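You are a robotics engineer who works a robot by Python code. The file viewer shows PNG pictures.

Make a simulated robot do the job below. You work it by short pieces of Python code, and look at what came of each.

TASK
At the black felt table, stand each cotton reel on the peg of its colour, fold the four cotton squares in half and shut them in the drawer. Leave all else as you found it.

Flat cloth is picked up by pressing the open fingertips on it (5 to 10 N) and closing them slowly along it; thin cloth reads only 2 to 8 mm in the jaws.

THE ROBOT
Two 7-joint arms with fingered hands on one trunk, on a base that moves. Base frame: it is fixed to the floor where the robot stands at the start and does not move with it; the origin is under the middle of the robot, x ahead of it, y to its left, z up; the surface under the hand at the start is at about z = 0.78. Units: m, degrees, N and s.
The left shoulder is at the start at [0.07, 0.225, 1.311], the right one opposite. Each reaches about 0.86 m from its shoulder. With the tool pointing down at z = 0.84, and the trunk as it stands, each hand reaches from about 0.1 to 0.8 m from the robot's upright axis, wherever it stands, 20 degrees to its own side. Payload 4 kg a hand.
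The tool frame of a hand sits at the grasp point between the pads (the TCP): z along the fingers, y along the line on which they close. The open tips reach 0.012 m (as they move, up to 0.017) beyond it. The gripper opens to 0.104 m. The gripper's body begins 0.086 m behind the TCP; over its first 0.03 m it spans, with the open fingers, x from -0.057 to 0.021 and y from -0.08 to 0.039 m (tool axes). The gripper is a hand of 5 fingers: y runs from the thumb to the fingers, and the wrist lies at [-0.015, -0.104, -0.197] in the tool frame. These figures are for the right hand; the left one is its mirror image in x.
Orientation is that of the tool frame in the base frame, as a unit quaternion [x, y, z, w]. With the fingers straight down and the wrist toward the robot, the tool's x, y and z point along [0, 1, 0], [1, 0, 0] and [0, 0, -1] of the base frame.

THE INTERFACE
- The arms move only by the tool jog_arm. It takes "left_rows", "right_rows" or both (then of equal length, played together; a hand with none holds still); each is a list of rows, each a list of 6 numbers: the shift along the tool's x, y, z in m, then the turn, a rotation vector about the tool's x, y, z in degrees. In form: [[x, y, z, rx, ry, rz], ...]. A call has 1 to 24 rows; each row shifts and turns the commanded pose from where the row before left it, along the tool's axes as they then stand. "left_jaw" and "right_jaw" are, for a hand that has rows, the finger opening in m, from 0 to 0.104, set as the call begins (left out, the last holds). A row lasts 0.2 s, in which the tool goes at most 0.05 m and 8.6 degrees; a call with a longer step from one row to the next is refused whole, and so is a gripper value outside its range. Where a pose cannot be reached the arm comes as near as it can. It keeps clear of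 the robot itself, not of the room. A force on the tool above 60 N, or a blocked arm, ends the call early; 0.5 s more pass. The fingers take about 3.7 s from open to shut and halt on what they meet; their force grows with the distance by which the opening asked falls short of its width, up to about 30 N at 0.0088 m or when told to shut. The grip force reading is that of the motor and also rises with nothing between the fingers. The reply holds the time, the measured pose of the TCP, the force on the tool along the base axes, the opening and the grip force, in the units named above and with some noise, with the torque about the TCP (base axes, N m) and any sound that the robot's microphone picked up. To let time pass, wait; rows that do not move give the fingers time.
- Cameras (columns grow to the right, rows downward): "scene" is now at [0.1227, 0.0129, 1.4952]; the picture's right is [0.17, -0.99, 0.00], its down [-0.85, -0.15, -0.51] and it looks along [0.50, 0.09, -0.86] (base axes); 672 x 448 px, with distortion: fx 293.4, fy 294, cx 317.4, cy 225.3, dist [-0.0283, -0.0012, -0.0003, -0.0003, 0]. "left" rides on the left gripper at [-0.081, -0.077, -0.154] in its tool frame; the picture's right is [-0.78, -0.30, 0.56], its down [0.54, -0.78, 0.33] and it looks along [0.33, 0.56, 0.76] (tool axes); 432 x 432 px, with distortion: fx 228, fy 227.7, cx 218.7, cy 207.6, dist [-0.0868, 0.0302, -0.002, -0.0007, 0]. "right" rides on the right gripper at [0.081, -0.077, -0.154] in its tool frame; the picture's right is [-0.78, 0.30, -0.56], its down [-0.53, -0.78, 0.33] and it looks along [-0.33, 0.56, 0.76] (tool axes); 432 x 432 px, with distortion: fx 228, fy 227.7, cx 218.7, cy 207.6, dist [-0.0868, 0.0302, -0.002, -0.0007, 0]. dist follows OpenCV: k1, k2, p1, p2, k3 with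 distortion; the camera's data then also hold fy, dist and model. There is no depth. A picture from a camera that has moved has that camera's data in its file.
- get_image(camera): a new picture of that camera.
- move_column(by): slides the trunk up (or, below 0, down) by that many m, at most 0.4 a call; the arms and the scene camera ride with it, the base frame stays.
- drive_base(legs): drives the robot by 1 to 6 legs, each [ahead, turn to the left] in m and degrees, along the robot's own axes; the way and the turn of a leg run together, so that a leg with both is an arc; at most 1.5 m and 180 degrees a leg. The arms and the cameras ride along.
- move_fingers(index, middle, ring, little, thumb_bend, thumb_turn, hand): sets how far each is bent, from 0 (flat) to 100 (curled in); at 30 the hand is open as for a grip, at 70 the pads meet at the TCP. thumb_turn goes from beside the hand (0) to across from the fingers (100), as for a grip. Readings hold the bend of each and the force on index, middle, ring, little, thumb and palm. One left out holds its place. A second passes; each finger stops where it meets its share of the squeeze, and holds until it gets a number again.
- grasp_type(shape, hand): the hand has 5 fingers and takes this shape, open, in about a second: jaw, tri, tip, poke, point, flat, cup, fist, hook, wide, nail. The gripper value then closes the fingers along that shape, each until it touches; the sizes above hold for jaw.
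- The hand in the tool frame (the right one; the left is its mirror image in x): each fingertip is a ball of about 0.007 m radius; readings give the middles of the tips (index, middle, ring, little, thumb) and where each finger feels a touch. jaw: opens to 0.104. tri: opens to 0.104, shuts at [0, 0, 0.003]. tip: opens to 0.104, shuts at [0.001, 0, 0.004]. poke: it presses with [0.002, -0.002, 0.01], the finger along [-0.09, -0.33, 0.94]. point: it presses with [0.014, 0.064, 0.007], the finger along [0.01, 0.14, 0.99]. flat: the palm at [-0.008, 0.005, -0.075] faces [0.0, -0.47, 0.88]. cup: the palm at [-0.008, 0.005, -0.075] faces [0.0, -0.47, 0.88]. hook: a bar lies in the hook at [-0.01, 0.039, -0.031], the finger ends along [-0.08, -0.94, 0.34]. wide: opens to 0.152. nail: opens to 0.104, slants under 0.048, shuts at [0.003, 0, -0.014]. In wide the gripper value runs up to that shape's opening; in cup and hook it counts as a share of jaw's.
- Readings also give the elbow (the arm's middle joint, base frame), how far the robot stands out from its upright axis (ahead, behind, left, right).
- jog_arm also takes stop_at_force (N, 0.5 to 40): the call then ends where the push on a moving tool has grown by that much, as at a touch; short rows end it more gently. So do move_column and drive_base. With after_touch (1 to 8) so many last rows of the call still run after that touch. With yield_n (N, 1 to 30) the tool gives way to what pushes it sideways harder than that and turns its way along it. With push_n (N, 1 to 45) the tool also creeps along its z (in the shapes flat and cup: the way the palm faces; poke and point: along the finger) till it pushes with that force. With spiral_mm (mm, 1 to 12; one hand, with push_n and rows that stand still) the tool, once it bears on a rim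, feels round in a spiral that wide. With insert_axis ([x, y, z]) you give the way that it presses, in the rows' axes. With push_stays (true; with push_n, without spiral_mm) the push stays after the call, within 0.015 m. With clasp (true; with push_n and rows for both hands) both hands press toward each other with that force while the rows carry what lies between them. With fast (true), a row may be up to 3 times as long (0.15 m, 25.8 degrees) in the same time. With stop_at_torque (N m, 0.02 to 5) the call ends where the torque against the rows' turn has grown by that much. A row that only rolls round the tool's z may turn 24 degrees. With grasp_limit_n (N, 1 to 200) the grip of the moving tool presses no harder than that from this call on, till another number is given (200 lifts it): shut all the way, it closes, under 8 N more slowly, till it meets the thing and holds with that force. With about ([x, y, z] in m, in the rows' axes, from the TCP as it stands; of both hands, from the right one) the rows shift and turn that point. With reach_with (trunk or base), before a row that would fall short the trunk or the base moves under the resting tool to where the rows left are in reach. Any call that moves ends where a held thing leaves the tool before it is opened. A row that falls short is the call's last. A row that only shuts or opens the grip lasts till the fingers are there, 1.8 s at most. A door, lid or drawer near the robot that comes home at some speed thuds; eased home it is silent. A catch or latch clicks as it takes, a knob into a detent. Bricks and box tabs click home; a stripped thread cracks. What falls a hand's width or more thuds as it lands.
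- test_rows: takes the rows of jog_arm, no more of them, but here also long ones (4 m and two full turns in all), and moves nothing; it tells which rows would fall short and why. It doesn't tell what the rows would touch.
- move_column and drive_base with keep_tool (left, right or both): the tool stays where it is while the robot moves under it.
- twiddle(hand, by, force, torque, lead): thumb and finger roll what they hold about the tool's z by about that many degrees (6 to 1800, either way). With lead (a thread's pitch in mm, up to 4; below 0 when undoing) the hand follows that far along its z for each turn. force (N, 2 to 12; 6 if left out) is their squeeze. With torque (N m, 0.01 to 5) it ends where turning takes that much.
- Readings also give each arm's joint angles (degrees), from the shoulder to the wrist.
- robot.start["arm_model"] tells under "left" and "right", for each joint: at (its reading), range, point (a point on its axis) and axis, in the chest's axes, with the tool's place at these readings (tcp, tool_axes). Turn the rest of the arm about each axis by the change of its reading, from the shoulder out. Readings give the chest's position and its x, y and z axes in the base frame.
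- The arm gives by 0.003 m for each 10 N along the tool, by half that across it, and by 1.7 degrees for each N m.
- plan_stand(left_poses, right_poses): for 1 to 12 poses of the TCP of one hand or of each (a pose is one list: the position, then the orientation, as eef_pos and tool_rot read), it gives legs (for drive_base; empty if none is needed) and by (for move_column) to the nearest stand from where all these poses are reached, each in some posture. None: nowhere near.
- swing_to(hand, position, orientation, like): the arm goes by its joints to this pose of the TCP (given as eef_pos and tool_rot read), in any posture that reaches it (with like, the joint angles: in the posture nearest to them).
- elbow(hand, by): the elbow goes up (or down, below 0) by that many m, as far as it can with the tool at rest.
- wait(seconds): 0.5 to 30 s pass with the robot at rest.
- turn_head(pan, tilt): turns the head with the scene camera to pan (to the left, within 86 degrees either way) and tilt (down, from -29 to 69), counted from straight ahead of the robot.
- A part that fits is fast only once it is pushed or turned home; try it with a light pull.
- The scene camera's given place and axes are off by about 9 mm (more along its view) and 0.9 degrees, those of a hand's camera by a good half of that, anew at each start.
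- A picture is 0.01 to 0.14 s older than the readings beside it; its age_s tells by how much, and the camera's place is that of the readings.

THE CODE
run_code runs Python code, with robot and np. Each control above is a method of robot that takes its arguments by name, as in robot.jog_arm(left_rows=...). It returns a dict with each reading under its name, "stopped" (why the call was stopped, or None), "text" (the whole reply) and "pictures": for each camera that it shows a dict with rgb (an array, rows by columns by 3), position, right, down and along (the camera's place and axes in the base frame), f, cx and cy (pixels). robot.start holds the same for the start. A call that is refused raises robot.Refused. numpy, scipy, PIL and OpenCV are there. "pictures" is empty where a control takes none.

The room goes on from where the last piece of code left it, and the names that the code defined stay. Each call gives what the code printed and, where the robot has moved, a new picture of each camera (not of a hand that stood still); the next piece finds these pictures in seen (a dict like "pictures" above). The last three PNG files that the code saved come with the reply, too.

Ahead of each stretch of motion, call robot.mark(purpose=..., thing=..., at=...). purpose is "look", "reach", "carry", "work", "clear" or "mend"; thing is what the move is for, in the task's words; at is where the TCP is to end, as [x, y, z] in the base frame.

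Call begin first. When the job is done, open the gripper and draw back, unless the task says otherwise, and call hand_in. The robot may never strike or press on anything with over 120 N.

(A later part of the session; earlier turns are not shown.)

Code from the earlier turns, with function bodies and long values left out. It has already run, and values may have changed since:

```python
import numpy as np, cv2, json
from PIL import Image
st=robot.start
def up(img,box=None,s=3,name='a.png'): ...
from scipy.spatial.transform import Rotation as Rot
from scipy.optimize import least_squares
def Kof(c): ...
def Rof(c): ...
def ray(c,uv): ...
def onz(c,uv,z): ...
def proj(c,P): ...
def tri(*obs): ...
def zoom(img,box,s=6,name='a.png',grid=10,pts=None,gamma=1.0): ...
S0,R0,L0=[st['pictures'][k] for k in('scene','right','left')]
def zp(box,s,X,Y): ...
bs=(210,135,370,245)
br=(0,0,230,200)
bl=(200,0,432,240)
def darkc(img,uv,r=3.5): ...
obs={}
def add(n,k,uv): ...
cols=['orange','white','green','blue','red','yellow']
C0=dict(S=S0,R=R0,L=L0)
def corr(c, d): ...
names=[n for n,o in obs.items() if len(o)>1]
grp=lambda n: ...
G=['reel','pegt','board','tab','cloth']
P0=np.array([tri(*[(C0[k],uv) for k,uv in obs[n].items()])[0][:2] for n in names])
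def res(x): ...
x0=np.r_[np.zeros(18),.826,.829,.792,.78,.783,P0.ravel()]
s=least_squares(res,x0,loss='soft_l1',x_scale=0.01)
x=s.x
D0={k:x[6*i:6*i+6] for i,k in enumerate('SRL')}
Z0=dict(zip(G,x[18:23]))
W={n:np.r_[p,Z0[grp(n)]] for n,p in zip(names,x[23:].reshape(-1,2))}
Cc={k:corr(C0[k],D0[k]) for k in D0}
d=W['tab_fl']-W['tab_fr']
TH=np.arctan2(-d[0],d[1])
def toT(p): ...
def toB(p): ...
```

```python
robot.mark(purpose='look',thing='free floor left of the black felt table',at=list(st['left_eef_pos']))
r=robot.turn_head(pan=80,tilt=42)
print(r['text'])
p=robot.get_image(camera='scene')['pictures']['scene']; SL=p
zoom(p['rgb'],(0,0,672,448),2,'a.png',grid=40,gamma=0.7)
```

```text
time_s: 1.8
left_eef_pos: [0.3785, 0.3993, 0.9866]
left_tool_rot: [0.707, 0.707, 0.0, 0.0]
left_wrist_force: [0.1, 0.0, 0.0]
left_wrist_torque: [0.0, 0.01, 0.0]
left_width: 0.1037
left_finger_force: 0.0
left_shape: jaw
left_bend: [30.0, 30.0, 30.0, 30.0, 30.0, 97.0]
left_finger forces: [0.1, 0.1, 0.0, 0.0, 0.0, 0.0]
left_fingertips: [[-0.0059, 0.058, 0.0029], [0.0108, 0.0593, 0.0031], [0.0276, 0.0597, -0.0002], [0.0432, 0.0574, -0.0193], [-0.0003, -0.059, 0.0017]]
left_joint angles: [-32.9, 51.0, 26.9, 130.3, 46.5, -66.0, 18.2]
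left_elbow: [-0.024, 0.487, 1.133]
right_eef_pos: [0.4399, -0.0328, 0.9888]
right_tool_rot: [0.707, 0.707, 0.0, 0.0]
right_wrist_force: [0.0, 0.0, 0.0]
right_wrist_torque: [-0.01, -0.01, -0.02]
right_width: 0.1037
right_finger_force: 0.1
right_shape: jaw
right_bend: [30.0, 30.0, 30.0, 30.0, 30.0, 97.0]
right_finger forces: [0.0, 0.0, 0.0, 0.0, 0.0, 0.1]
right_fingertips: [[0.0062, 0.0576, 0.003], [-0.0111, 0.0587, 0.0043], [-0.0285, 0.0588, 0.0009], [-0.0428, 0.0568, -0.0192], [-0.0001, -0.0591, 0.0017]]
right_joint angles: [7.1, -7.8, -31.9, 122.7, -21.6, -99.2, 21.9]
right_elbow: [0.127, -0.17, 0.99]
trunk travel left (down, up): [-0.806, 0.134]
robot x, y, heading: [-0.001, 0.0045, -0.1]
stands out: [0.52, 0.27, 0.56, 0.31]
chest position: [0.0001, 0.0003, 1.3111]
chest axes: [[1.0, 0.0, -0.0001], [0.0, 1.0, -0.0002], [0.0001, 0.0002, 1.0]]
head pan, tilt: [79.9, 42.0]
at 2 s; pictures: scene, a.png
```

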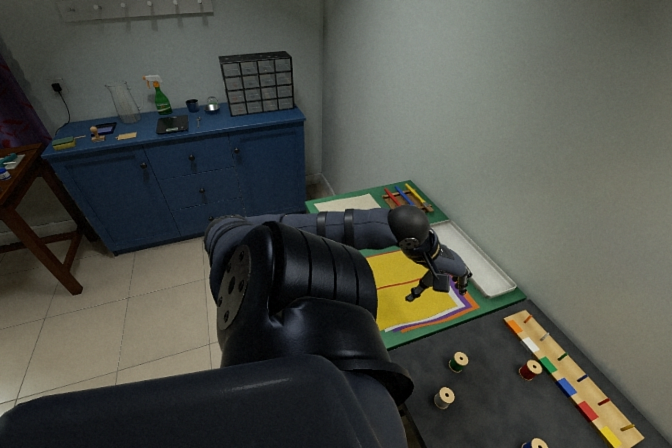

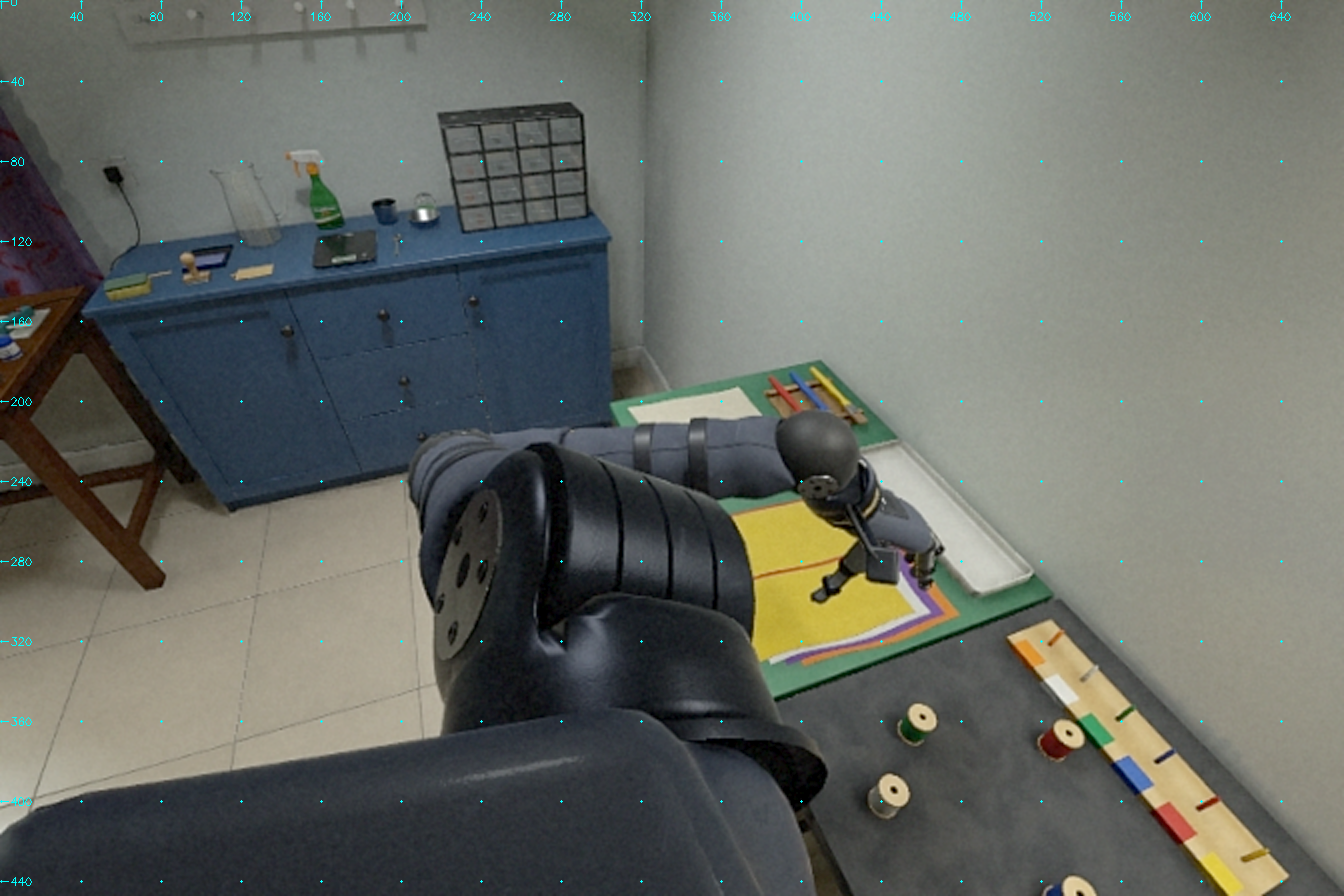

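```python
AM=st['arm_model']
def fk(h,q):
    m=AM[h]; T=np.eye(4); pts=[]
    for i in range(7):
        a=np.array(m['axis'][i]); a/=np.linalg.norm(a); p=np.array(m['point'][i])
        pts.append(T[:3,:3]@p+T[:3,3])
        R=Rot.from_rotvec(a*np.radians(q[i]-m['at'][i])).as_matrix(); M=np.eye(4); M[:3,:3]=R; M[:3,3]=p-R@p; T=T@M
    return T[:3,:3]@np.array(m['tcp'])+T[:3,3], T[:3,:3]@np.array(m['tool_axes']).T, np.array(pts)
def swivel(h,pts):
    s,e,w=pts[1],pts[3],pts[5]; n=(w-s)/np.linalg.norm(w-s); d=np.array([0,0,-1.]); d-=n*(n@d); d/=np.linalg.norm(d)
    o=np.cross(n,d)*(1 if h=='left' else -1); v=e-s; return np.degrees(np.arctan2(v@o,v@d))
def ik(h,p,R,sw,q0=None):
    m=AM[h]; lo,hi=np.array(m['range']).T
    q0=np.array(m['at'] if q0 is None else q0,float)
    def f(q):
        P,Rr,pts=fk(h,q); return np.r_[(P-p)*1000,np.degrees(Rot.from_matrix(Rr@R.T).as_rotvec())*3,0.2*(swivel(h,pts)-sw)]
    s=least_squares(f,np.clip(q0,lo+.1,hi-.1),bounds=(lo,hi)); P,Rr,pts=fk(h,s.x)
    return s.x,np.linalg.norm(s.fun[:6]),pts
Rz=lambda a: Rot.from_euler('z',a,degrees=True).as_matrix()
RD=np.array([[0,1,0],[1,0,0],[0,0,-1.]]).T
def ori(yaw=0,tilt=0,roll=0):
    # table axes: yaw to the left; tilt>0 swings the fingers forward (toward tool y); roll about tool y
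    return Rz(np.degrees(TH)+yaw)@RD@Rot.from_euler('x',-tilt,degrees=True).as_matrix()@Rot.from_euler('y',roll,degrees=True).as_matrix()
def check(h,stand,pT,R,sws=(10,35,60)):
    u0,v0,hd,zs=stand; Rc=Rz(np.degrees(TH)+hd); c=toB([u0,v0,zs])
    for sw in sws:
        q,e,pts=ik(h,Rc.T@(toB(pT)-c),Rc.T@R,sw,[30,20,-20 if h=='right' else 20,90,0,-60,0])
        print('  ',h,np.round(pT,3),'sw',sw,'err %.1f'%e,np.round(q),'elbow',np.round(toT(c+Rc@pts[3]),3))
for h in('left','right'): print(h,swivel(h,fk(h,AM[h]['at'])[2]))
A=(0.06,0.17,0,1.21)
for h,p,y in[('right',[.771,-.098,.813],0),('right',[.529,.05,.813],0),('right',[.645,.175,.813],10),('right',[.743,.117,.87],0),('left',[.373,.049,.813],-30),('left',[.743,.171,.83],0),('left',[.413,.193,.813],-20)]:
    check(h,A,p,ori(y))
print(ori(0,20)[:,2],toB([0.06,0.17]),np.degrees(np.arctan2(*toB([0.06,0.17])[::-1])))
print(robot.test_rows(left_rows=[[0.1,0,0,0,0,40]])['text'])
```

```text
left 65.56262509589487
right -2.9731216073551283
   right [ 0.771 -0.098  0.813] sw 10 err 0.0 [ 41.   9.  -4.  60.  10. -63.  -1.] elbow [ 0.358 -0.104  0.976]
   right [ 0.771 -0.098  0.813] sw 35 err 0.0 [ 44.  20. -27.  60.  25. -59.  13.] elbow [ 0.36  -0.162  0.998]
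   right [ 0.771 -0.098  0.813] sw 60 err 0.0 [ 52.  30. -53.  60.  39. -52.  26.] elbow [ 0.371 -0.204  1.04 ]
   right [0.529 0.05  0.813] sw 10 err 0.0 [  4.   7. -23. 117.  -6. -84.  24.] elbow [ 0.17  -0.091  0.884]
   right [0.529 0.05  0.813] sw 35 err 0.0 [ 15.  25. -40. 117.   3. -85.  46.] elbow [ 0.223 -0.184  0.92 ]
   right [0.529 0.05  0.813] sw 60 err 0.0 [ 34.  38. -64. 117.  13. -81.  68.] elbow [ 0.289 -0.244  0.991]
   right [0.645 0.175 0.813] sw 10 err 0.0 [ 27.  -5. -30.  84.  -4. -75.  22.] elbow [ 0.292 -0.017  0.924]
   right [0.645 0.175 0.813] sw 35 err 0.0 [ 37.   8. -50.  84.   9. -75.  40.] elbow [ 0.338 -0.083  0.955]
   right [0.645 0.175 0.813] sw 60 err 0.0 [ 51.  16. -72.  84.  22. -70.  57.] elbow [ 0.386 -0.125  1.013]
   right [0.743 0.117 0.87 ] sw 10 err 0.0 [ 42.  -6. -21.  69.  -4. -76.  23.] elbow [ 0.363 -0.013  0.98 ]
   right [0.743 0.117 0.87 ] sw 35 err 0.0 [ 49.   5. -42.  69.  13. -75.  37.] elbow [ 0.389 -0.073  1.006]
   right [0.743 0.117 0.87 ] sw 60 err 0.0 [ 60.  14. -65.  69.  29. -69.  52.] elbow [ 0.417 -0.115  1.057]
   left [0.373 0.049 0.813] sw 10 err 0.0 [  9.   1. -66. 115. -13. -88.  35.] elbow [0.19  0.38  0.885]
   left [0.373 0.049 0.813] sw 35 err 0.0 [ 29.   6. -82. 115.  -1. -90.  56.] elbow [0.29  0.412 0.922]
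   left [0.373 0.049 0.813] sw 60 err 0.0 [ 49.   6. -99. 115.  12. -88.  78.] elbow [0.377 0.412 0.992]
   left [0.743 0.171 0.83 ] sw 10 err 0.0 [ 43. -11. -25.  58.  -8. -68.  29.] elbow [0.363 0.325 0.987]
   left [0.743 0.171 0.83 ] sw 35 err 0.0 [ 50.  -1. -46.  58.   9. -68.  42.] elbow [0.391 0.373 1.008]
   left [0.743 0.171 0.83 ] sw 60 err 0.0 [ 60.   5. -69.  58.  26. -64.  55.] elbow [0.419 0.405 1.05 ]
   left [0.413 0.193 0.813] sw 10 err 0.0 [ -2.  13. -44. 128.  -8. -84.  26.] elbow [0.131 0.456 0.885]
   left [0.413 0.193 0.813] sw 35 err 0.0 [ 16.  26. -63. 128.  -1. -86.  49.] elbow [0.224 0.524 0.921]
   left [0.413 0.193 0.813] sw 60 err 0.0 [ 40.  32. -87. 128.   7. -85.  72.] elbow [0.319 0.553 0.99 ]
[ 0.3386  0.0484 -0.9397] [0.0354 0.1768] 78.69059524555503
every row is in reach
left fingertips at the last pose, as now bent (base frame): [[0.419, 0.457, 0.984], [0.431, 0.47, 0.983], [0.442, 0.482, 0.987], [0.45, 0.495, 1.006], [0.333, 0.537, 0.985]]
at 2 s; pictures: scene
```

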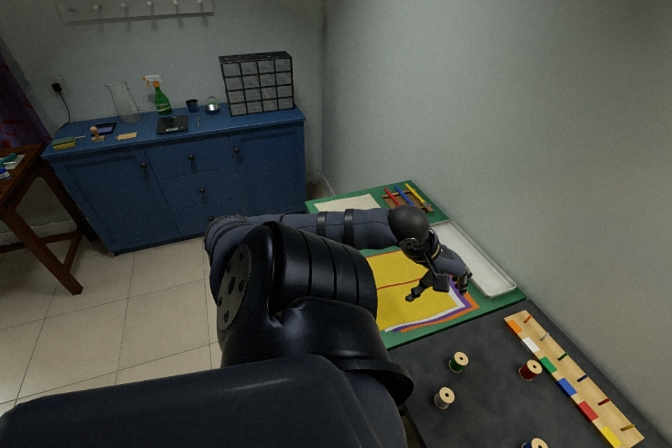

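```python
tgt=toB([0.06,0.19]); dv=tgt-np.array([-0.001,0.0045*0]); a=np.degrees(np.arctan2(dv[1],dv[0]))
robot.mark(purpose='reach',thing='cotton reels (stand clear of the wall)',at=[0.47,0.23,0.99])
r=robot.drive_base(legs=[[0,float(a)],[float(np.linalg.norm(dv)),0],[0,float(np.degrees(TH)-a)]])
print(r['stopped'],r['robot x, y, heading'])
r=robot.turn_head(pan=-8,tilt=57)
print(r['text'])
```

```text
None [0.0362, 0.1962, 8.8]
time_s: 12.6
left_eef_pos: [0.3507, 0.6501, 0.9863]
left_tool_rot: [0.651, 0.759, 0.0, 0.0]
left_wrist_force: [0.2, -0.2, 0.5]
left_wrist_torque: [-0.16, 0.09, 0.08]
left_width: 0.1037
left_finger_force: 0.2
left_shape: jaw
left_bend: [30.0, 30.0, 30.0, 30.0, 30.0, 97.0]
left_finger forces: [0.1, 0.0, 0.0, 0.1, 0.0, 0.0]
left_fingertips: [[-0.0059, 0.058, 0.0029], [0.0108, 0.0593, 0.0031], [0.0276, 0.0597, -0.0002], [0.0432, 0.0574, -0.0193], [-0.0003, -0.059, 0.0017]]
left_joint angles: [-32.7, 51.0, 26.7, 130.3, 46.4, -66.0, 18.3]
left_elbow: [-0.06, 0.676, 1.133]
right_eef_pos: [0.477, 0.2329, 0.989]
right_tool_rot: [0.651, 0.759, 0.0, 0.0]
right_wrist_force: [0.8, 0.2, -0.3]
right_wrist_torque: [-0.02, 0.08, 0.02]
right_width: 0.1037
right_finger_force: 0.1
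right_shape: jaw
right_bend: [30.0, 30.0, 30.0, 30.0, 30.0, 97.0]
right_finger forces: [0.0, 0.0, 0.0, 0.0, 0.0, 0.0]
right_fingertips: [[0.0062, 0.0576, 0.003], [-0.0111, 0.0587, 0.0043], [-0.0285, 0.0588, 0.0009], [-0.0428, 0.0568, -0.0192], [-0.0001, -0.0591, 0.0017]]
right_joint angles: [8.7, -5.2, -33.6, 122.7, -19.6, -100.4, 24.9]
right_elbow: [0.201, 0.037, 0.99]
trunk travel left (down, up): [-0.806, 0.134]
robot x, y, heading: [0.0362, 0.1962, 8.8]
stands out: [0.52, 0.27, 0.56, 0.31]
chest position: [0.0378, 0.1981, 1.3112]
chest axes: [[0.9881, 0.1536, -0.0001], [-0.1536, 0.9881, -0.0002], [0.0001, 0.0002, 1.0]]
head pan, tilt: [-8.0, 57.0]
at 13 s; pictures: scene, right, left
```

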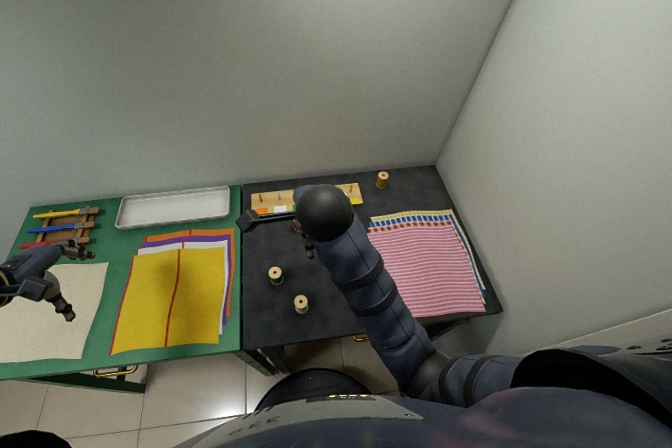

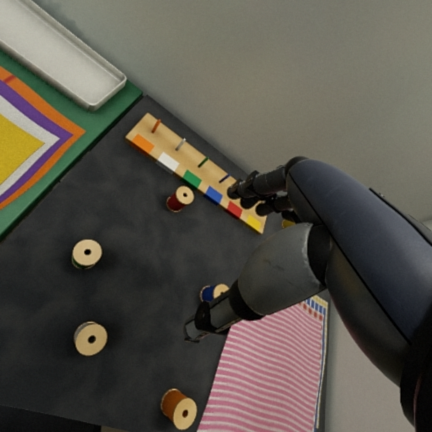

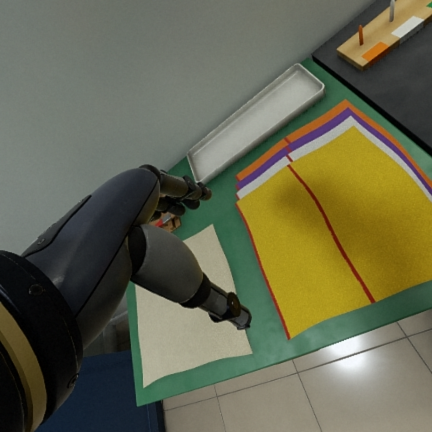

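```python
V={'S0':('S',S0),'R0':('R',R0),'L0':('L',L0),'S1':('S',seen['scene']),'R1':('R',seen['right']),'L1':('L',seen['left'])}
robot.mark(purpose='reach',thing='blue cotton reel',at=[0.5166,0.1238,0.812])
r=robot.move_column(by=-0.07)
r=robot.grasp_type(shape='tri',hand='right')
print(r['text'])
LAST=r
```

```text
time_s: 14.9
left_eef_pos: [0.3507, 0.6506, 0.9165]
left_tool_rot: [0.651, 0.759, 0.0, 0.0]
left_wrist_force: [-0.8, 1.5, 0.0]
left_wrist_torque: [-0.18, 0.12, -0.15]
left_width: 0.1037
left_finger_force: 0.0
left_shape: jaw
left_bend: [30.0, 30.0, 30.0, 30.0, 30.0, 97.0]
left_finger forces: [0.0, 0.1, 0.0, 0.1, 0.0, 0.0]
left_fingertips: [[-0.0059, 0.058, 0.0029], [0.0108, 0.0593, 0.0031], [0.0276, 0.0597, -0.0002], [0.0432, 0.0574, -0.0193], [-0.0003, -0.059, 0.0017]]
left_joint angles: [-32.7, 51.0, 26.8, 130.2, 46.5, -66.0, 18.2]
left_elbow: [-0.06, 0.676, 1.063]
right_eef_pos: [0.4769, 0.2331, 0.9194]
right_tool_rot: [0.651, 0.759, 0.0, 0.0]
right_wrist_force: [0.4, 1.0, 0.3]
right_wrist_torque: [-0.05, 0.1, -0.22]
right_width: 0.1022
right_finger_force: 0.1
right_shape: tri
right_bend: [31.0, 30.0, 92.0, 92.0, 30.0, 97.0]
right_finger forces: [0.0, 0.0, 0.1, 0.1, 0.0, 0.0]
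right_fingertips: [[0.0077, 0.0582, 0.0033], [-0.0096, 0.0586, 0.0041], [-0.0251, -0.007, -0.0494], [-0.036, -0.0076, -0.0549], [-0.0001, -0.0591, 0.0017]]
right_joint angles: [8.8, -5.2, -33.7, 122.7, -19.6, -100.4, 25.0]
right_elbow: [0.201, 0.037, 0.92]
trunk travel left (down, up): [-0.736, 0.204]
robot x, y, heading: [0.0362, 0.1962, 8.8]
stands out: [0.52, 0.27, 0.56, 0.31]
chest position: [0.0378, 0.1981, 1.2415]
chest axes: [[0.9881, 0.1536, -0.0001], [-0.1536, 0.9881, -0.0002], [0.0001, 0.0002, 1.0]]
head pan, tilt: [-8.0, 57.0]
at 15 s; pictures: scene, right, left
```

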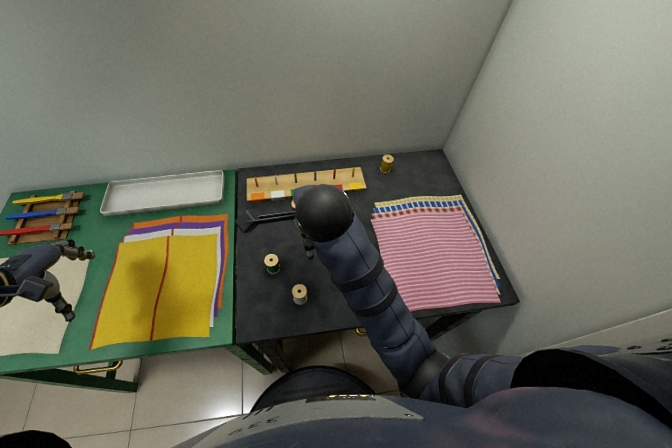

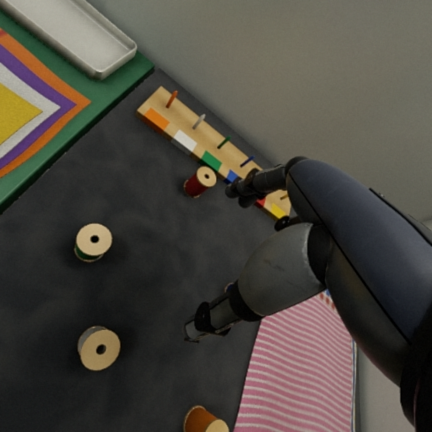

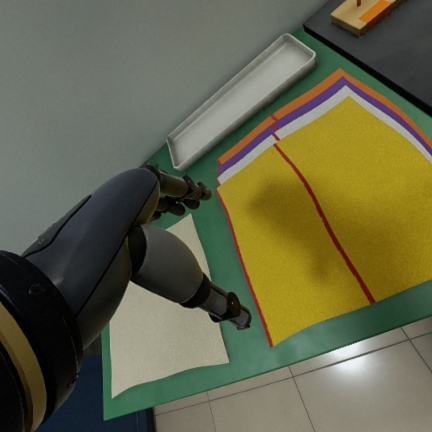

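```python
from scipy.spatial.transform import Slerp
V.update({'S2':('S',seen['scene']),'R2':('R',seen['right']),'L2':('L',seen['left'])})
def pose(h,r=None):
    r=r or LAST; return np.array(r[h+'_eef_pos'],float),Rot.from_quat(r[h+'_tool_rot']).as_matrix()
def polypath(wps,blend=0.03):
    # wps: list of (p,R); corners rounded. returns dense lists of p and R
    P=[np.array(w[0],float) for w in wps]; Rs=Rot.from_matrix([w[1] for w in wps]); n=len(P)
    L=np.array([max(np.linalg.norm(P[i+1]-P[i]),(Rs[i].inv()*Rs[i+1]).magnitude()*0.34,1e-6) for i in range(n-1)])
    S=np.r_[0,np.cumsum(L)]; ss=np.linspace(0,S[-1],800)
    lin=lambda s: np.array([np.interp(s,S,[p[k] for p in P]) for k in range(3)]).T
    pts=lin(ss)
    for i in range(1,n-1):
        b=min(blend,L[i-1]*(.5 if i>1 else .9),L[i]*(.5 if i<n-2 else .9)); m=abs(ss-S[i])<b
        t=((ss[m]-S[i]+b)/(2*b))[:,None]; pts[m]=(1-t)**2*lin(S[i]-b)+2*t*(1-t)*P[i]+t*t*lin(S[i]+b)
    return ss,pts,Slerp(S,Rs)
def prof(n,ease=True):
    w=np.ones(n)
    if ease and n>=3: w[0]=w[-1]=.45
    if ease and n>=7: w[0]=w[-1]=.3; w[1]=w[-2]=.7
    return np.cumsum(w)/w.sum()
def torows(p,R,seq):
    rows=[]
    for p2,R2 in seq:
        rows.append([float(v) for v in np.r_[R.T@(p2-p),np.degrees(Rot.from_matrix(R.T@R2).as_rotvec())]]); p,R=p2,R2
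    return rows
def plan(wd,step=0.04,n=None,blend=0.03,ease=True):
    pp={h:polypath([pose(h)]+w,blend) for h,w in wd.items()}
    if n is None:
        n=1
        while max(pp[h][0][-1] for h in pp)*np.diff(np.r_[0,prof(n,ease)]).max()>step: n+=1
    out={};seqs={}
    for h,(ss,pts,sl) in pp.items():
        s=np.clip(prof(n,ease)*ss[-1],0,ss[-1])
        seqs[h]=[(np.array([np.interp(x,ss,pts[:,k]) for k in range(3)]),sl(x).as_matrix()) for x in s]
        out[h]=torows(*pose(h),seqs[h])
    return out,seqs
def show(r,hs=('left','right')):
    if r.get('stopped'): print('STOPPED',r['stopped'])
    for h in hs:
        p,R=pose(h,r); Rt=Rz(-np.degrees(TH))@R
        print(h,'T',toT(p),'y',np.round(Rt[:,1],3),'z',np.round(Rt[:,2],3),'w',r[h+'_width'],'grip',r[h+'_finger_force'],'F',r[h+'_wrist_force'],'ff',r[h+'_finger forces'],'elbowT',np.round(toT(r[h+'_elbow']),3),'sw %.0f'%swivel(h,fk(h,r[h+'_joint angles'])[2]),'q',r[h+'_joint angles'])
    known=('time_s','left_','right_','trunk','robot x','stands','chest','head','camera')
    for l in r['text'].split('\n'):
        if not l.startswith(known): print('  >',l)
def jog(rows,jaw=None,hold=0,quiet=False,**kw):
    global LAST
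    rows={h:list(v)+[[0]*6]*hold for h,v in rows.items()}; n=len(next(iter(rows.values())))
    for i in range(0,n,24):
        a={h+'_rows':v[i:i+24] for h,v in rows.items()}
        if jaw is not None and i==0:
            for h in rows:
                j=jaw.get(h) if isinstance(jaw,dict) else jaw
                if j is not None: a[h+'_jaw']=float(j)
        LAST=r=robot.jog_arm(**a,**kw)
        if r['stopped']: break
    if not quiet or r['stopped']: show(r,list(rows))
    return r
def go(wd,jaw=None,step=0.04,n=None,blend=0.03,hold=0,ease=True,test=False,quiet=False,**kw):
    rows,_=plan(wd,step,n,blend,ease)
    if test:
        t=robot.test_rows(**{h+'_rows':v[:24] for h,v in rows.items()})['text']
        if not t.startswith('every row'): print(t); raise RuntimeError('not in reach')
    return jog(rows,jaw,hold,quiet,**kw)
def mark(purpose,thing,p): robot.mark(purpose=purpose,thing=thing,at=[float(v) for v in p])
p=W['reel_blue'].copy(); p[2]=0.868
mark('reach','blue cotton reel',[p[0],p[1],0.813])
r=go({'right':[(p,ori(0))]},jaw=0.062,test=True,hold=1)
print(r['right_fingertips'], r['pictures'].keys())
```

```text
right T [0.529  0.0487 0.8681] y [ 1.     0.005 -0.   ] z [-0.    -0.003 -1.   ] w 0.0622 grip 0.1 F [-0.7, 0.9, 1.2] ff [0.0, 0.0, 0.0, 0.0, 0.0, 0.0] elbowT [ 0.198 -0.132  0.932] sw 24 q [7.5, 19.1, -26.3, 122.6, 1.8, -88.2, 32.2]
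  > right joints allow a turn about the tool's z of: [60.0, -240.0]
[[0.0082, 0.0368, 0.0045], [-0.0088, 0.0381, 0.0047], [-0.0245, -0.0072, -0.0551], [-0.037, -0.0084, -0.062], [-0.0001, -0.0388, 0.0025]] dict_keys([])
at 16 s; pictures: scene, right
```

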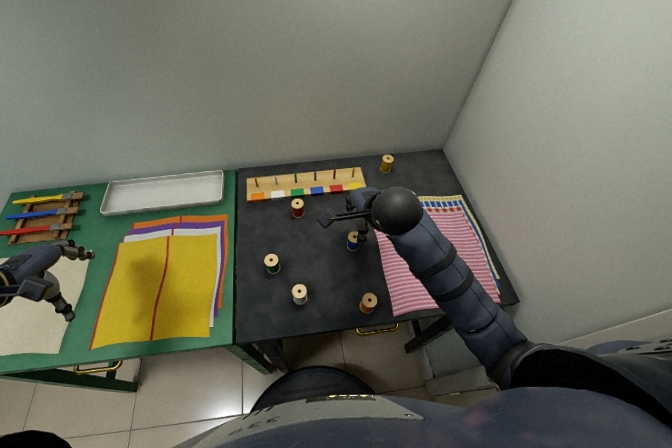

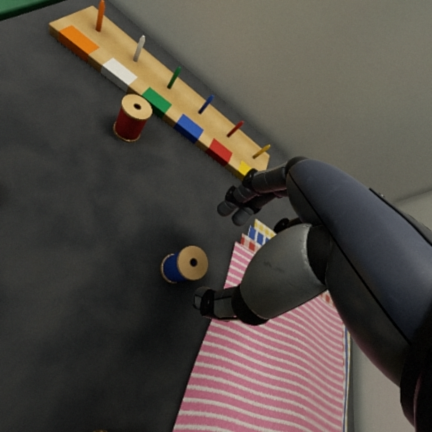

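```python
from scipy.ndimage import map_coordinates, gaussian_filter1d
V.update({'S3':('S',seen['scene']),'R3':('R',seen['right'])})
DC={k:D0[k].copy() for k in D0}
def cam(k,c): return corr(c,DC[k])
def samp(img,uv):
    return np.stack([map_coordinates(img[...,k].astype(float),[uv[...,1],uv[...,0]],order=3,mode='nearest') for k in range(3)],-1)
def inimg(c,uv,m=3): h,w=c['rgb'].shape[:2]; uv=np.atleast_2d(uv); return (uv[:,0]>m)&(uv[:,1]>m)&(uv[:,0]<w-1-m)&(uv[:,1]<h-1-m)
RR=0.0165
def circ(C,r,R=np.eye(3),n=48):
    a=np.linspace(0,2*np.pi,n,endpoint=False); return np.array(C)+r*(np.outer(np.cos(a),R[:,0])+np.outer(np.sin(a),R[:,1]))
def fit_top(c,C,r=RR,R=np.eye(3),rng=4.):
    # shift+scale fit of the bright top flange; returns centre pixel, scale, inlier share
    e=proj(c,circ(C,r,R)); c0=proj(c,C)
    if not inimg(c,c0,5)[0]: return None
    t=np.roll(e,-1,0)-np.roll(e,1,0); nr=np.c_[t[:,1],-t[:,0]]; nr/=np.linalg.norm(nr,axis=1)[:,None]
    if ((e-c0)*nr).sum()<0: nr=-nr
    x=np.zeros(3)
    for it,rg in enumerate([rng,2.5,1.5,1.2]):
        ee=e+x[:2]+x[2]*(e-c0); s=np.arange(-rg-1,rg+1.01,.2)
        g=samp(c['rgb'],ee[:,None]+s[None,:,None]*nr[:,None])@np.array([.3,.6,.1])
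        d=-np.gradient(gaussian_filter1d(g,2,axis=1,mode='nearest'),axis=1)/.2; d[:,:4]=0; d[:,-4:]=0
        i=d.argmax(1); k=np.arange(len(i)); a,b,cc=d[k,i-1],d[k,i],d[k,np.minimum(i+1,len(s)-1)]
        off=s[i]+.2*.5*(a-cc)/np.minimum(a-2*b+cc,-1e-6); ok=(b>12)&inimg(c,ee,2)
        if ok.sum()<14: return None
        A=np.c_[nr,((e-c0)*nr).sum(1)][ok]
        dx=least_squares(lambda z:(A@z-off[ok])/.25,np.zeros(3),loss='cauchy' if it else 'soft_l1').x; x+=dx
    return c0+x[:2],1+x[2],float((abs(A@dx-off[ok])<.45).sum()/len(e))
def fit_peg(c,xy,z0=0.798,z1=0.822,r=0.0027,rng=4.):
    zs=np.linspace(z0,z1,12); P=np.c_[np.tile(xy[:2],(12,1)),zs]; e=proj(c,P)
    if not inimg(c,e,6).all() or ((P[0]-c['position'])@c['along'])<0.05: return None
    t=e[-1]-e[0]; t/=np.linalg.norm(t); nr=np.array([t[1],-t[0]])
    sd=np.cross(P[6]-c['position'],[0,0,1]); sd/=np.linalg.norm(sd); hw=abs((proj(c,P[6]+r*sd)-e[6])@nr)
    s=np.arange(-rng-hw-2,rng+hw+2.01,.1); g=samp(c['rgb'],e[:,None]+s[None,:,None]*nr)
    d=np.linalg.norm(np.gradient(gaussian_filter1d(g,3,axis=1),axis=1),axis=2)/.1; d=np.sqrt(d).mean(0)
    best=max((np.interp(o-w,s,d)*np.interp(o+w,s,d),o,w) for o in np.arange(-rng,rng,.05) for w in hw*np.linspace(.75,1.5,16))
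    return e.mean(0)+best[1]*nr,nr,best[2]/hw*r,best[0]
for vn,(k,c) in V.items():
    cc=cam(k,c); o=[]
    for n in cols:
        f=fit_top(cc,W['reel_'+n])
        if f and f[2]>.5: o.append('%s %s r%.1f q%.2f'%(n,np.round(f[0]-proj(cc,W['reel_'+n]),1),f[1]*RR*1000,f[2]))
    print(vn,o)
    if k!='S':
        o=[]
        for n in cols:
            f=fit_peg(cc,W['pegb_'+n])
            if f: o.append('%s %.1f r%.1f q%.0f'%(n,(f[0]-proj(cc,[*W['pegb_'+n][:2],.81]))@f[1],f[2]*1000,f[3]))
        print('    ',o)
cc=cam('R',V['R3'][1])
zoom(cc['rgb'],(40,0,290,190),4.4,'a.png',pts=proj(cc,[W[k+n] for n in cols for k in('pegb_','pegt_')]+[W['reel_red']]))
zoom(cc['rgb'],(140,170,280,330),6,'b.png',pts=proj(cc,circ(W['reel_blue'],RR,n=16)),gamma=.7)
```

```text
S0 ['orange [0.2 0.1] r15.9 q1.00', 'white [ 0.2 -0.1] r15.8 q1.00', 'green [-0.1  0. ] r16.0 q1.00', 'blue [-0.   0.1] r16.0 q1.00', 'red [ 0.1 -0.1] r16.1 q1.00', 'yellow [0.  0.1] r15.7 q1.00']
R0 ['blue [-0.1  0.1] r15.9 q1.00', 'red [0.3 0.1] r15.8 q1.00', 'yellow [-0.  0.] r16.0 q1.00']
     ['white 0.0 r3.1 q31', 'green 0.3 r2.7 q101', 'blue 0.3 r2.6 q106', 'red 0.2 r2.4 q105', 'yellow 0.2 r2.7 q69']
L0 ['white [-0.1 -0.2] r15.7 q1.00', 'green [0.  0.1] r15.8 q1.00', 'blue [-0.1  0.2] r15.7 q1.00', 'red [0.1 0. ] r15.9 q1.00']
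     ['orange -0.2 r2.7 q75', 'white 0.1 r2.8 q48', 'green -0.2 r2.6 q125', 'blue -0.3 r2.7 q128', 'red -0.2 r2.7 q119', 'yellow -0.2 r3.0 q79']
S1 ['white [0.4 0.3] r15.7 q1.00', 'green [0.4 0.5] r15.9 q1.00', 'yellow [0.4 0.3] r15.8 q1.00']
R1 ['orange [0.7 2.2] r16.0 q0.94', 'white [-0.3  1.7] r15.9 q0.96', 'green [-0.4  0.8] r16.0 q0.98', 'red [0.4 0.6] r16.2 q1.00']
     ['orange -0.4 r2.7 q73', 'white -0.4 r2.8 q43', 'green -0.8 r2.4 q119', 'blue -1.0 r2.3 q122', 'red -4.0 r3.1 q7', 'yellow 4.0 r3.1 q70']
L1 []
     ['orange -1.2 r2.8 q92']
S2 ['white [0.5 0.5] r15.7 q1.00', 'green [0.4 0.6] r15.9 q1.00', 'yellow [0.6 0.4] r15.9 q1.00']
R2 ['white [-0.1  2.1] r15.9 q0.96', 'green [-0.3  0.6] r16.0 q1.00', 'red [0.7 0.2] r16.1 q1.00']
     ['orange -0.5 r2.7 q67', 'white -0.4 r2.7 q41', 'green -0.9 r2.4 q100', 'blue -1.1 r2.3 q101', 'red 4.0 r4.0 q7', 'yellow -1.3 r2.7 q40']
L2 []
     []
S3 ['orange [0.6 0.4] r15.7 q1.00', 'white [0.5 0.4] r15.8 q1.00', 'green [0.4 0.6] r15.9 q1.00', 'blue [0.7 0.7] r16.0 q0.69', 'red [0.6 0.4] r16.0 q1.00', 'yellow [0.6 0.4] r16.0 q1.00']
R3 ['blue [0.2 0.9] r16.0 q0.96', 'red [-0.1 -0.8] r15.9 q1.00']
     ['orange 1.0 r2.8 q63', 'white 0.6 r3.0 q45', 'green 0.3 r2.7 q98', 'blue -0.0 r2.6 q97', 'red -0.3 r2.6 q92', 'yellow -0.5 r2.8 q65']
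at 16 s; pictures: a.png, b.png
```

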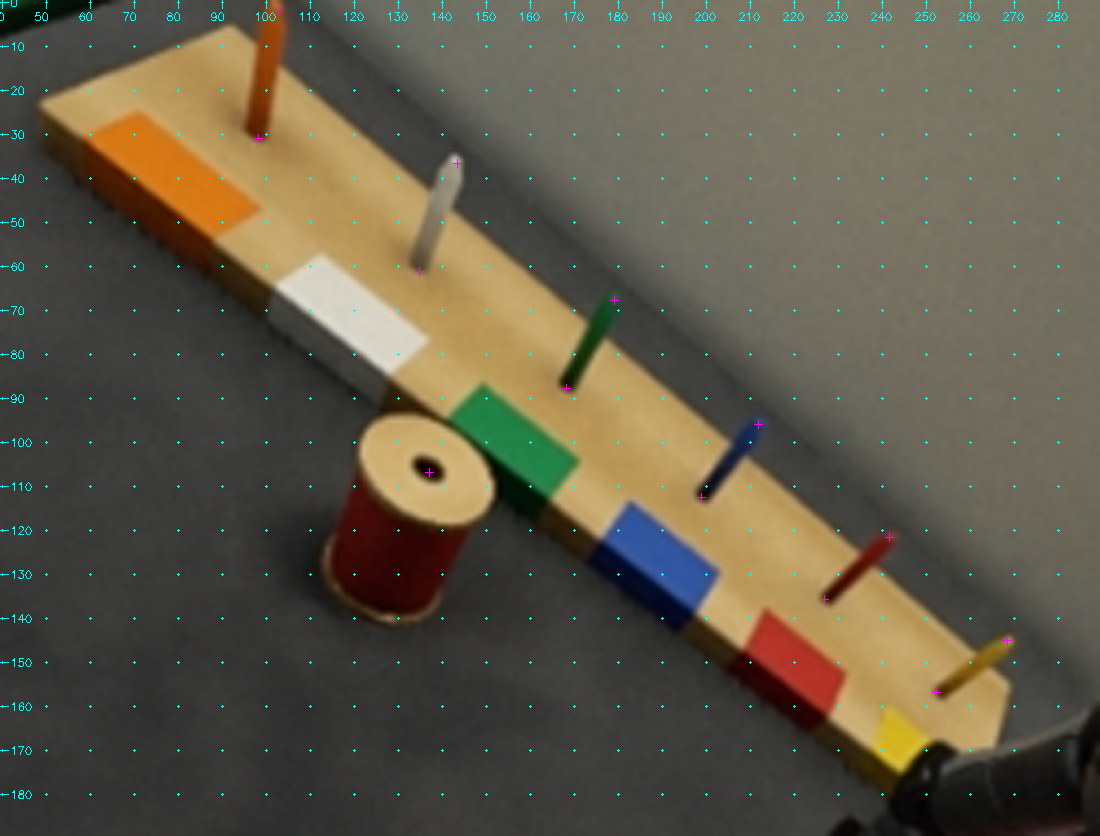

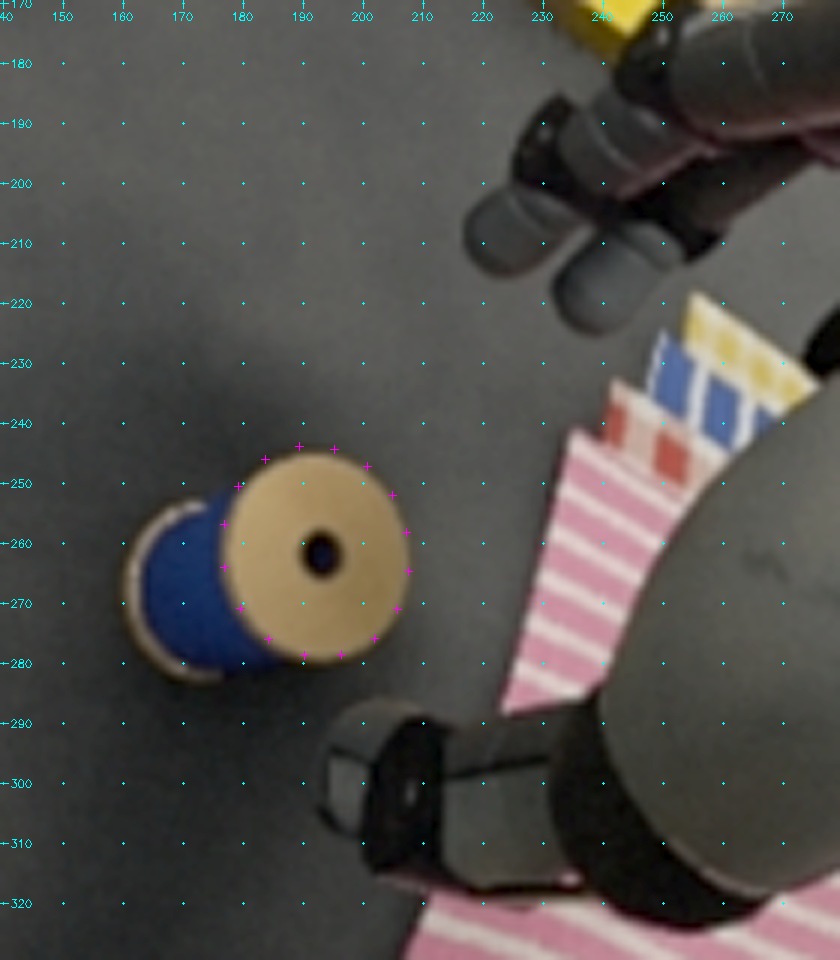

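```python
RR=0.0159
OB=[]; PEG={n:W['pegb_'+n][:2].copy() for n in cols}; REEL={n:W['reel_'+n].copy() for n in cols}; ZT=0.8254
ONTAB=set(cols)
def harvest(vn,skip=()):
    k,c=V[vn]; cc=cam(k,c); o=[]
    for n in ONTAB:
        if 'r'+n in skip: continue
        f=fit_top(cc,REEL[n])
        if f and f[2]>.85 and abs(f[1]-1)<.04: OB.append((vn,'reel',n,f[0],None)); o.append('r'+n+str(np.round(f[0]-proj(cc,REEL[n]),1)))
    if k!='S':
        for n in cols:
            if 'p'+n in skip or n not in ONTAB|{HELD}: continue
            f=fit_peg(cc,PEG[n],rng=3.)
            if f is None: continue
            d=(f[0]-proj(cc,[*PEG[n],.81]))@f[1]
            if f[3]>25 and abs(d)<2.8 and .0021<f[2]<.0033: OB.append((vn,'peg',n,f[0],f[1])); o.append('p%s %.1f'%(n,d))
    print(vn,o)
HELD=None
for vn in V: harvest(vn,skip=('pyellow','pred') if vn in('R1','R2') else ())
def bundle():
    global ZT
    vs=sorted({o[0] for o in OB})
    def un(x): return {k:x[6*i:6*i+6] for i,k in enumerate('SRL')},x[18],dict(zip(cols,x[19:31].reshape(6,2))),dict(zip(cols,x[31:43].reshape(6,2))),dict(zip(vs,x[43:].reshape(-1,6)))
    def res(x):
        D,z,Pg,Re,E=un(x); C={v:corr(V[v][1],D[V[v][0]]+E[v]) for v in vs}; r=[]
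        for v,t,n,uv,nr in OB:
            if t=='reel': r+=list((proj(C[v],[*Re[n],z])-uv)/.15)
            else: r.append((proj(C[v],[*Pg[n],.81])-uv)@nr/.2)
        for k in D:
            f=1 if k=='S' else .55; r+=list(D[k][:3]/(np.radians(.55)*f))+list(D[k][3:]/(0.0055*f))
        for v in vs:
            f=3 if v[1:]=='0' or v[0]=='S' else 1; r+=list(E[v][:3]/np.radians(.04*f))+list(E[v][3:]/(.0003*f))
        Q=np.array([Pg[n] for n in cols]); r+=list((Q[:-2]-2*Q[1:-1]+Q[2:]).ravel()/.0001)
        return np.array(r)
    x0=np.r_[DC['S'],DC['R'],DC['L'],ZT,np.ravel([PEG[n] for n in cols]),np.ravel([REEL[n][:2] for n in cols]),np.zeros(6*len(vs))]
    s=least_squares(res,x0,loss='soft_l1',x_scale=.001,max_nfev=25); D,ZT,Pg,Re,E=un(s.x); sd=np.sqrt(np.diag(np.linalg.inv(s.jac.T@s.jac)))
    for k in D: DC[k]=D[k].copy(); print(k,np.degrees(D[k][:3]),D[k][3:])
    print('ZT %.4f +-%.4f rms %.2f'%(ZT,sd[18],np.sqrt((s.fun**2).mean())))
    for i,n in enumerate(cols):
        PEG[n]=Pg[n].copy(); REEL[n]=np.r_[Re[n],ZT]; print(n,'peg',toT(PEG[n]),sd[19+2*i:21+2*i],'reel',toT(REEL[n]))
bundle()
p=REEL['blue'].copy(); p[2]=ZT-0.013
mark('reach','blue cotton reel',p)
r=go({'right':[(p,ori(0))]},jaw=0.046,step=0.02,hold=1)
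r=jog({'right':[[0]*6]},jaw=0.0,hold=1,grasp_limit_n=9)
print(r['right_fingertips'],[ (k,r[k]) for k in r if 'touch' in k])
```

```text
S0 ['rorange[0.2 0.1]', 'rred[ 0.1 -0.1]', 'rblue[-0.   0.1]', 'rgreen[-0.1  0. ]']
R0 ['rred[0.3 0.1]', 'rblue[-0.1  0.1]', 'ryellow[-0.  0.]', 'pwhite 0.0', 'pgreen 0.3', 'pblue 0.3', 'pred 0.2', 'pyellow 0.2']
L0 ['rred[0.1 0. ]', 'porange -0.2', 'pwhite 0.1', 'pgreen -0.2', 'pblue -0.3', 'pred -0.2', 'pyellow -0.2']
S1 ['rgreen[0.4 0.5]']
R1 ['rorange[0.7 2.2]', 'rred[0.4 0.6]', 'rwhite[-0.3  1.7]', 'rgreen[-0.4  0.8]', 'porange -0.4', 'pwhite -0.4', 'pgreen -0.8', 'pblue -1.0']
L1 ['porange -1.2']
S2 ['ryellow[0.6 0.4]', 'rgreen[0.4 0.6]']
R2 ['rred[0.7 0.2]', 'rwhite[-0.1  2.1]', 'rgreen[-0.3  0.6]', 'porange -0.5', 'pwhite -0.4', 'pgreen -0.9', 'pblue -1.1']
L2 []
S3 ['rred[0.6 0.4]', 'ryellow[0.6 0.4]', 'rgreen[0.4 0.6]']
R3 ['rred[-0.1 -0.8]', 'rblue[0.2 0.9]', 'porange 1.0', 'pwhite 0.6', 'pgreen 0.3', 'pblue -0.0', 'pred -0.3', 'pyellow -0.5']
S [-0.4035  0.1214  0.163 ] [-0.0007  0.0035  0.0007]
R [ 0.3301 -0.1023 -0.1059] [ 0.0002 -0.0005  0.0055]
L [0.0617 0.0461 0.0738] [-0.0008  0.0009 -0.0095]
ZT 0.8289 +-0.0039 rms 0.34
orange peg [0.7374 0.2795] [0.0035 0.0025] reel [0.3716 0.049  0.8289]
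white peg [0.7376 0.2255] [0.0035 0.0025] reel [0.4106 0.193  0.8289]
green peg [0.7378 0.1716] [0.0035 0.0025] reel [0.4914 0.2489 0.8289]
blue peg [0.7379 0.1176] [0.0035 0.0025] reel [0.5263 0.0505 0.8289]
red peg [0.7381 0.0637] [0.0036 0.0025] reel [0.6419 0.1754 0.8289]
yellow peg [0.7383 0.0098] [0.0036 0.0026] reel [ 0.7667 -0.0949  0.8289]
right T [0.526  0.0513 0.815 ] y [ 1.    -0.005 -0.   ] z [-0.    -0.003 -1.   ] w 0.0456 grip 0.0 F [0.8, -0.8, 2.3] ff [0.1, 0.0, 0.0, 0.1, 0.0, 0.0] elbowT [ 0.174 -0.131  0.928] sw 23 q [3.2, 18.9, -27.7, 116.5, -1.8, -78.7, 34.2]
  > right joints allow a turn about the tool's z of: [60.0, -240.0]
right T [0.5261 0.0513 0.8153] y [ 1.    -0.005 -0.   ] z [-0.    -0.003 -1.   ] w 0.0243 grip 7.6 F [0.5, -0.9, 2.3] ff [2.3, 3.7, 0.0, 0.0, 5.9, 0.1] elbowT [ 0.174 -0.131  0.928] sw 23 q [3.2, 18.8, -27.7, 116.5, -1.8, -78.7, 34.1]
  > right joints allow a turn about the tool's z of: [60.0, -240.0]
[[0.0101, 0.0174, 0.0042], [-0.0091, 0.0207, 0.0032], [-0.0251, -0.0078, -0.0613], [-0.0361, -0.008, -0.0676], [0.0017, -0.0203, 0.003]] [('right_touch', [[0.0061, 0.0128, 0.0032], [-0.008, 0.0154, 0.004], None, None, [0.001, -0.0141, 0.0036]])]
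at 20 s; pictures: scene, right
```

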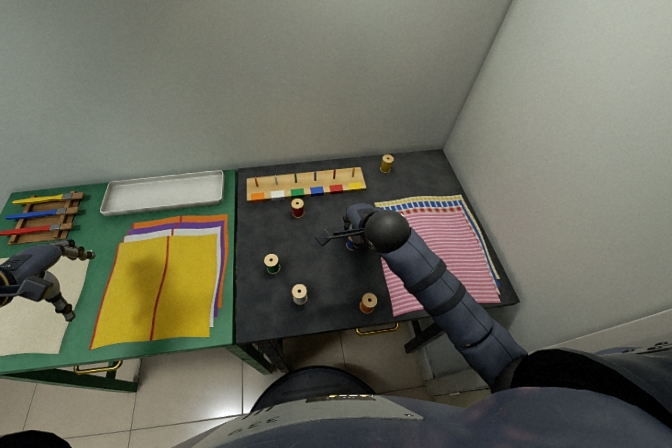

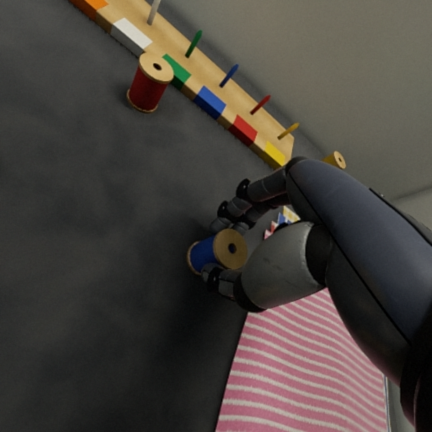

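```python
V['R4']=('R',seen['right']); HELD='blue'; ONTAB.discard('blue'); harvest('R4')
def tipcentre(h,r=None):
    t=np.array((r or LAST)[h+'_fingertips'])[[0,1,4],:2]; A=2*(t[1:]-t[0]); b=(t[1:]**2).sum(1)-(t[0]**2).sum(); return np.linalg.solve(A,b)
p0,R_=pose('right'); ZG=p0[2]; c2=tipcentre('right'); print(c2)
tp=np.r_[PEG['blue'],0.880]-ori(0)@np.r_[c2,0]
mark('carry','blue cotton reel',[tp[0],tp[1],ZG+0.013])
r=go({'right':[(p0+[0,0,0.05],ori(0)),(0.5*(p0+tp)*[1,1,0]+[0,0,0.893],ori(0)),(tp,ori(0))]},step=0.04,hold=1,test=True)
print(tipcentre('right'))
c=robot.get_image(camera='right')['pictures']['right']; V['R5']=('R',c); cc=cam('R',c)
p,R_=pose('right'); top=p+R_@np.r_[tipcentre('right'),-(ZT-ZG)]; bot=top+R_@[0,0,0.045]
zoom(c['rgb'],(150,190,280,320),8,'a.png',pts=proj(cc,np.r_[circ(top,RR,n=12),circ(bot,RR,n=12),[top,bot,[*PEG['blue'],.834],[*PEG['blue'],.81],[*PEG['blue'],.797]]]),gamma=.6)
```

```text
R4 ['pgreen -0.0', 'pblue -0.0', 'pred -0.0', 'pyellow -0.0']
[-0.0027  0.0005]
right T [0.7377 0.1203 0.8805] y [ 1.    -0.005 -0.004] z [-0.004  0.005 -1.   ] w 0.0238 grip 8.7 F [-0.8, 1.0, 2.6] ff [2.5, 5.5, 0.0, 0.0, 7.8, 0.0] elbowT [ 0.378 -0.06   1.016] sw 31 q [44.0, 7.3, -37.8, 72.5, 10.3, -74.2, 35.4]
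  > right joints allow a turn about the tool's z of: [70.0, -90.0]
[-0.0027  0.0005]
at 22 s; pictures: scene, right, a.png
```

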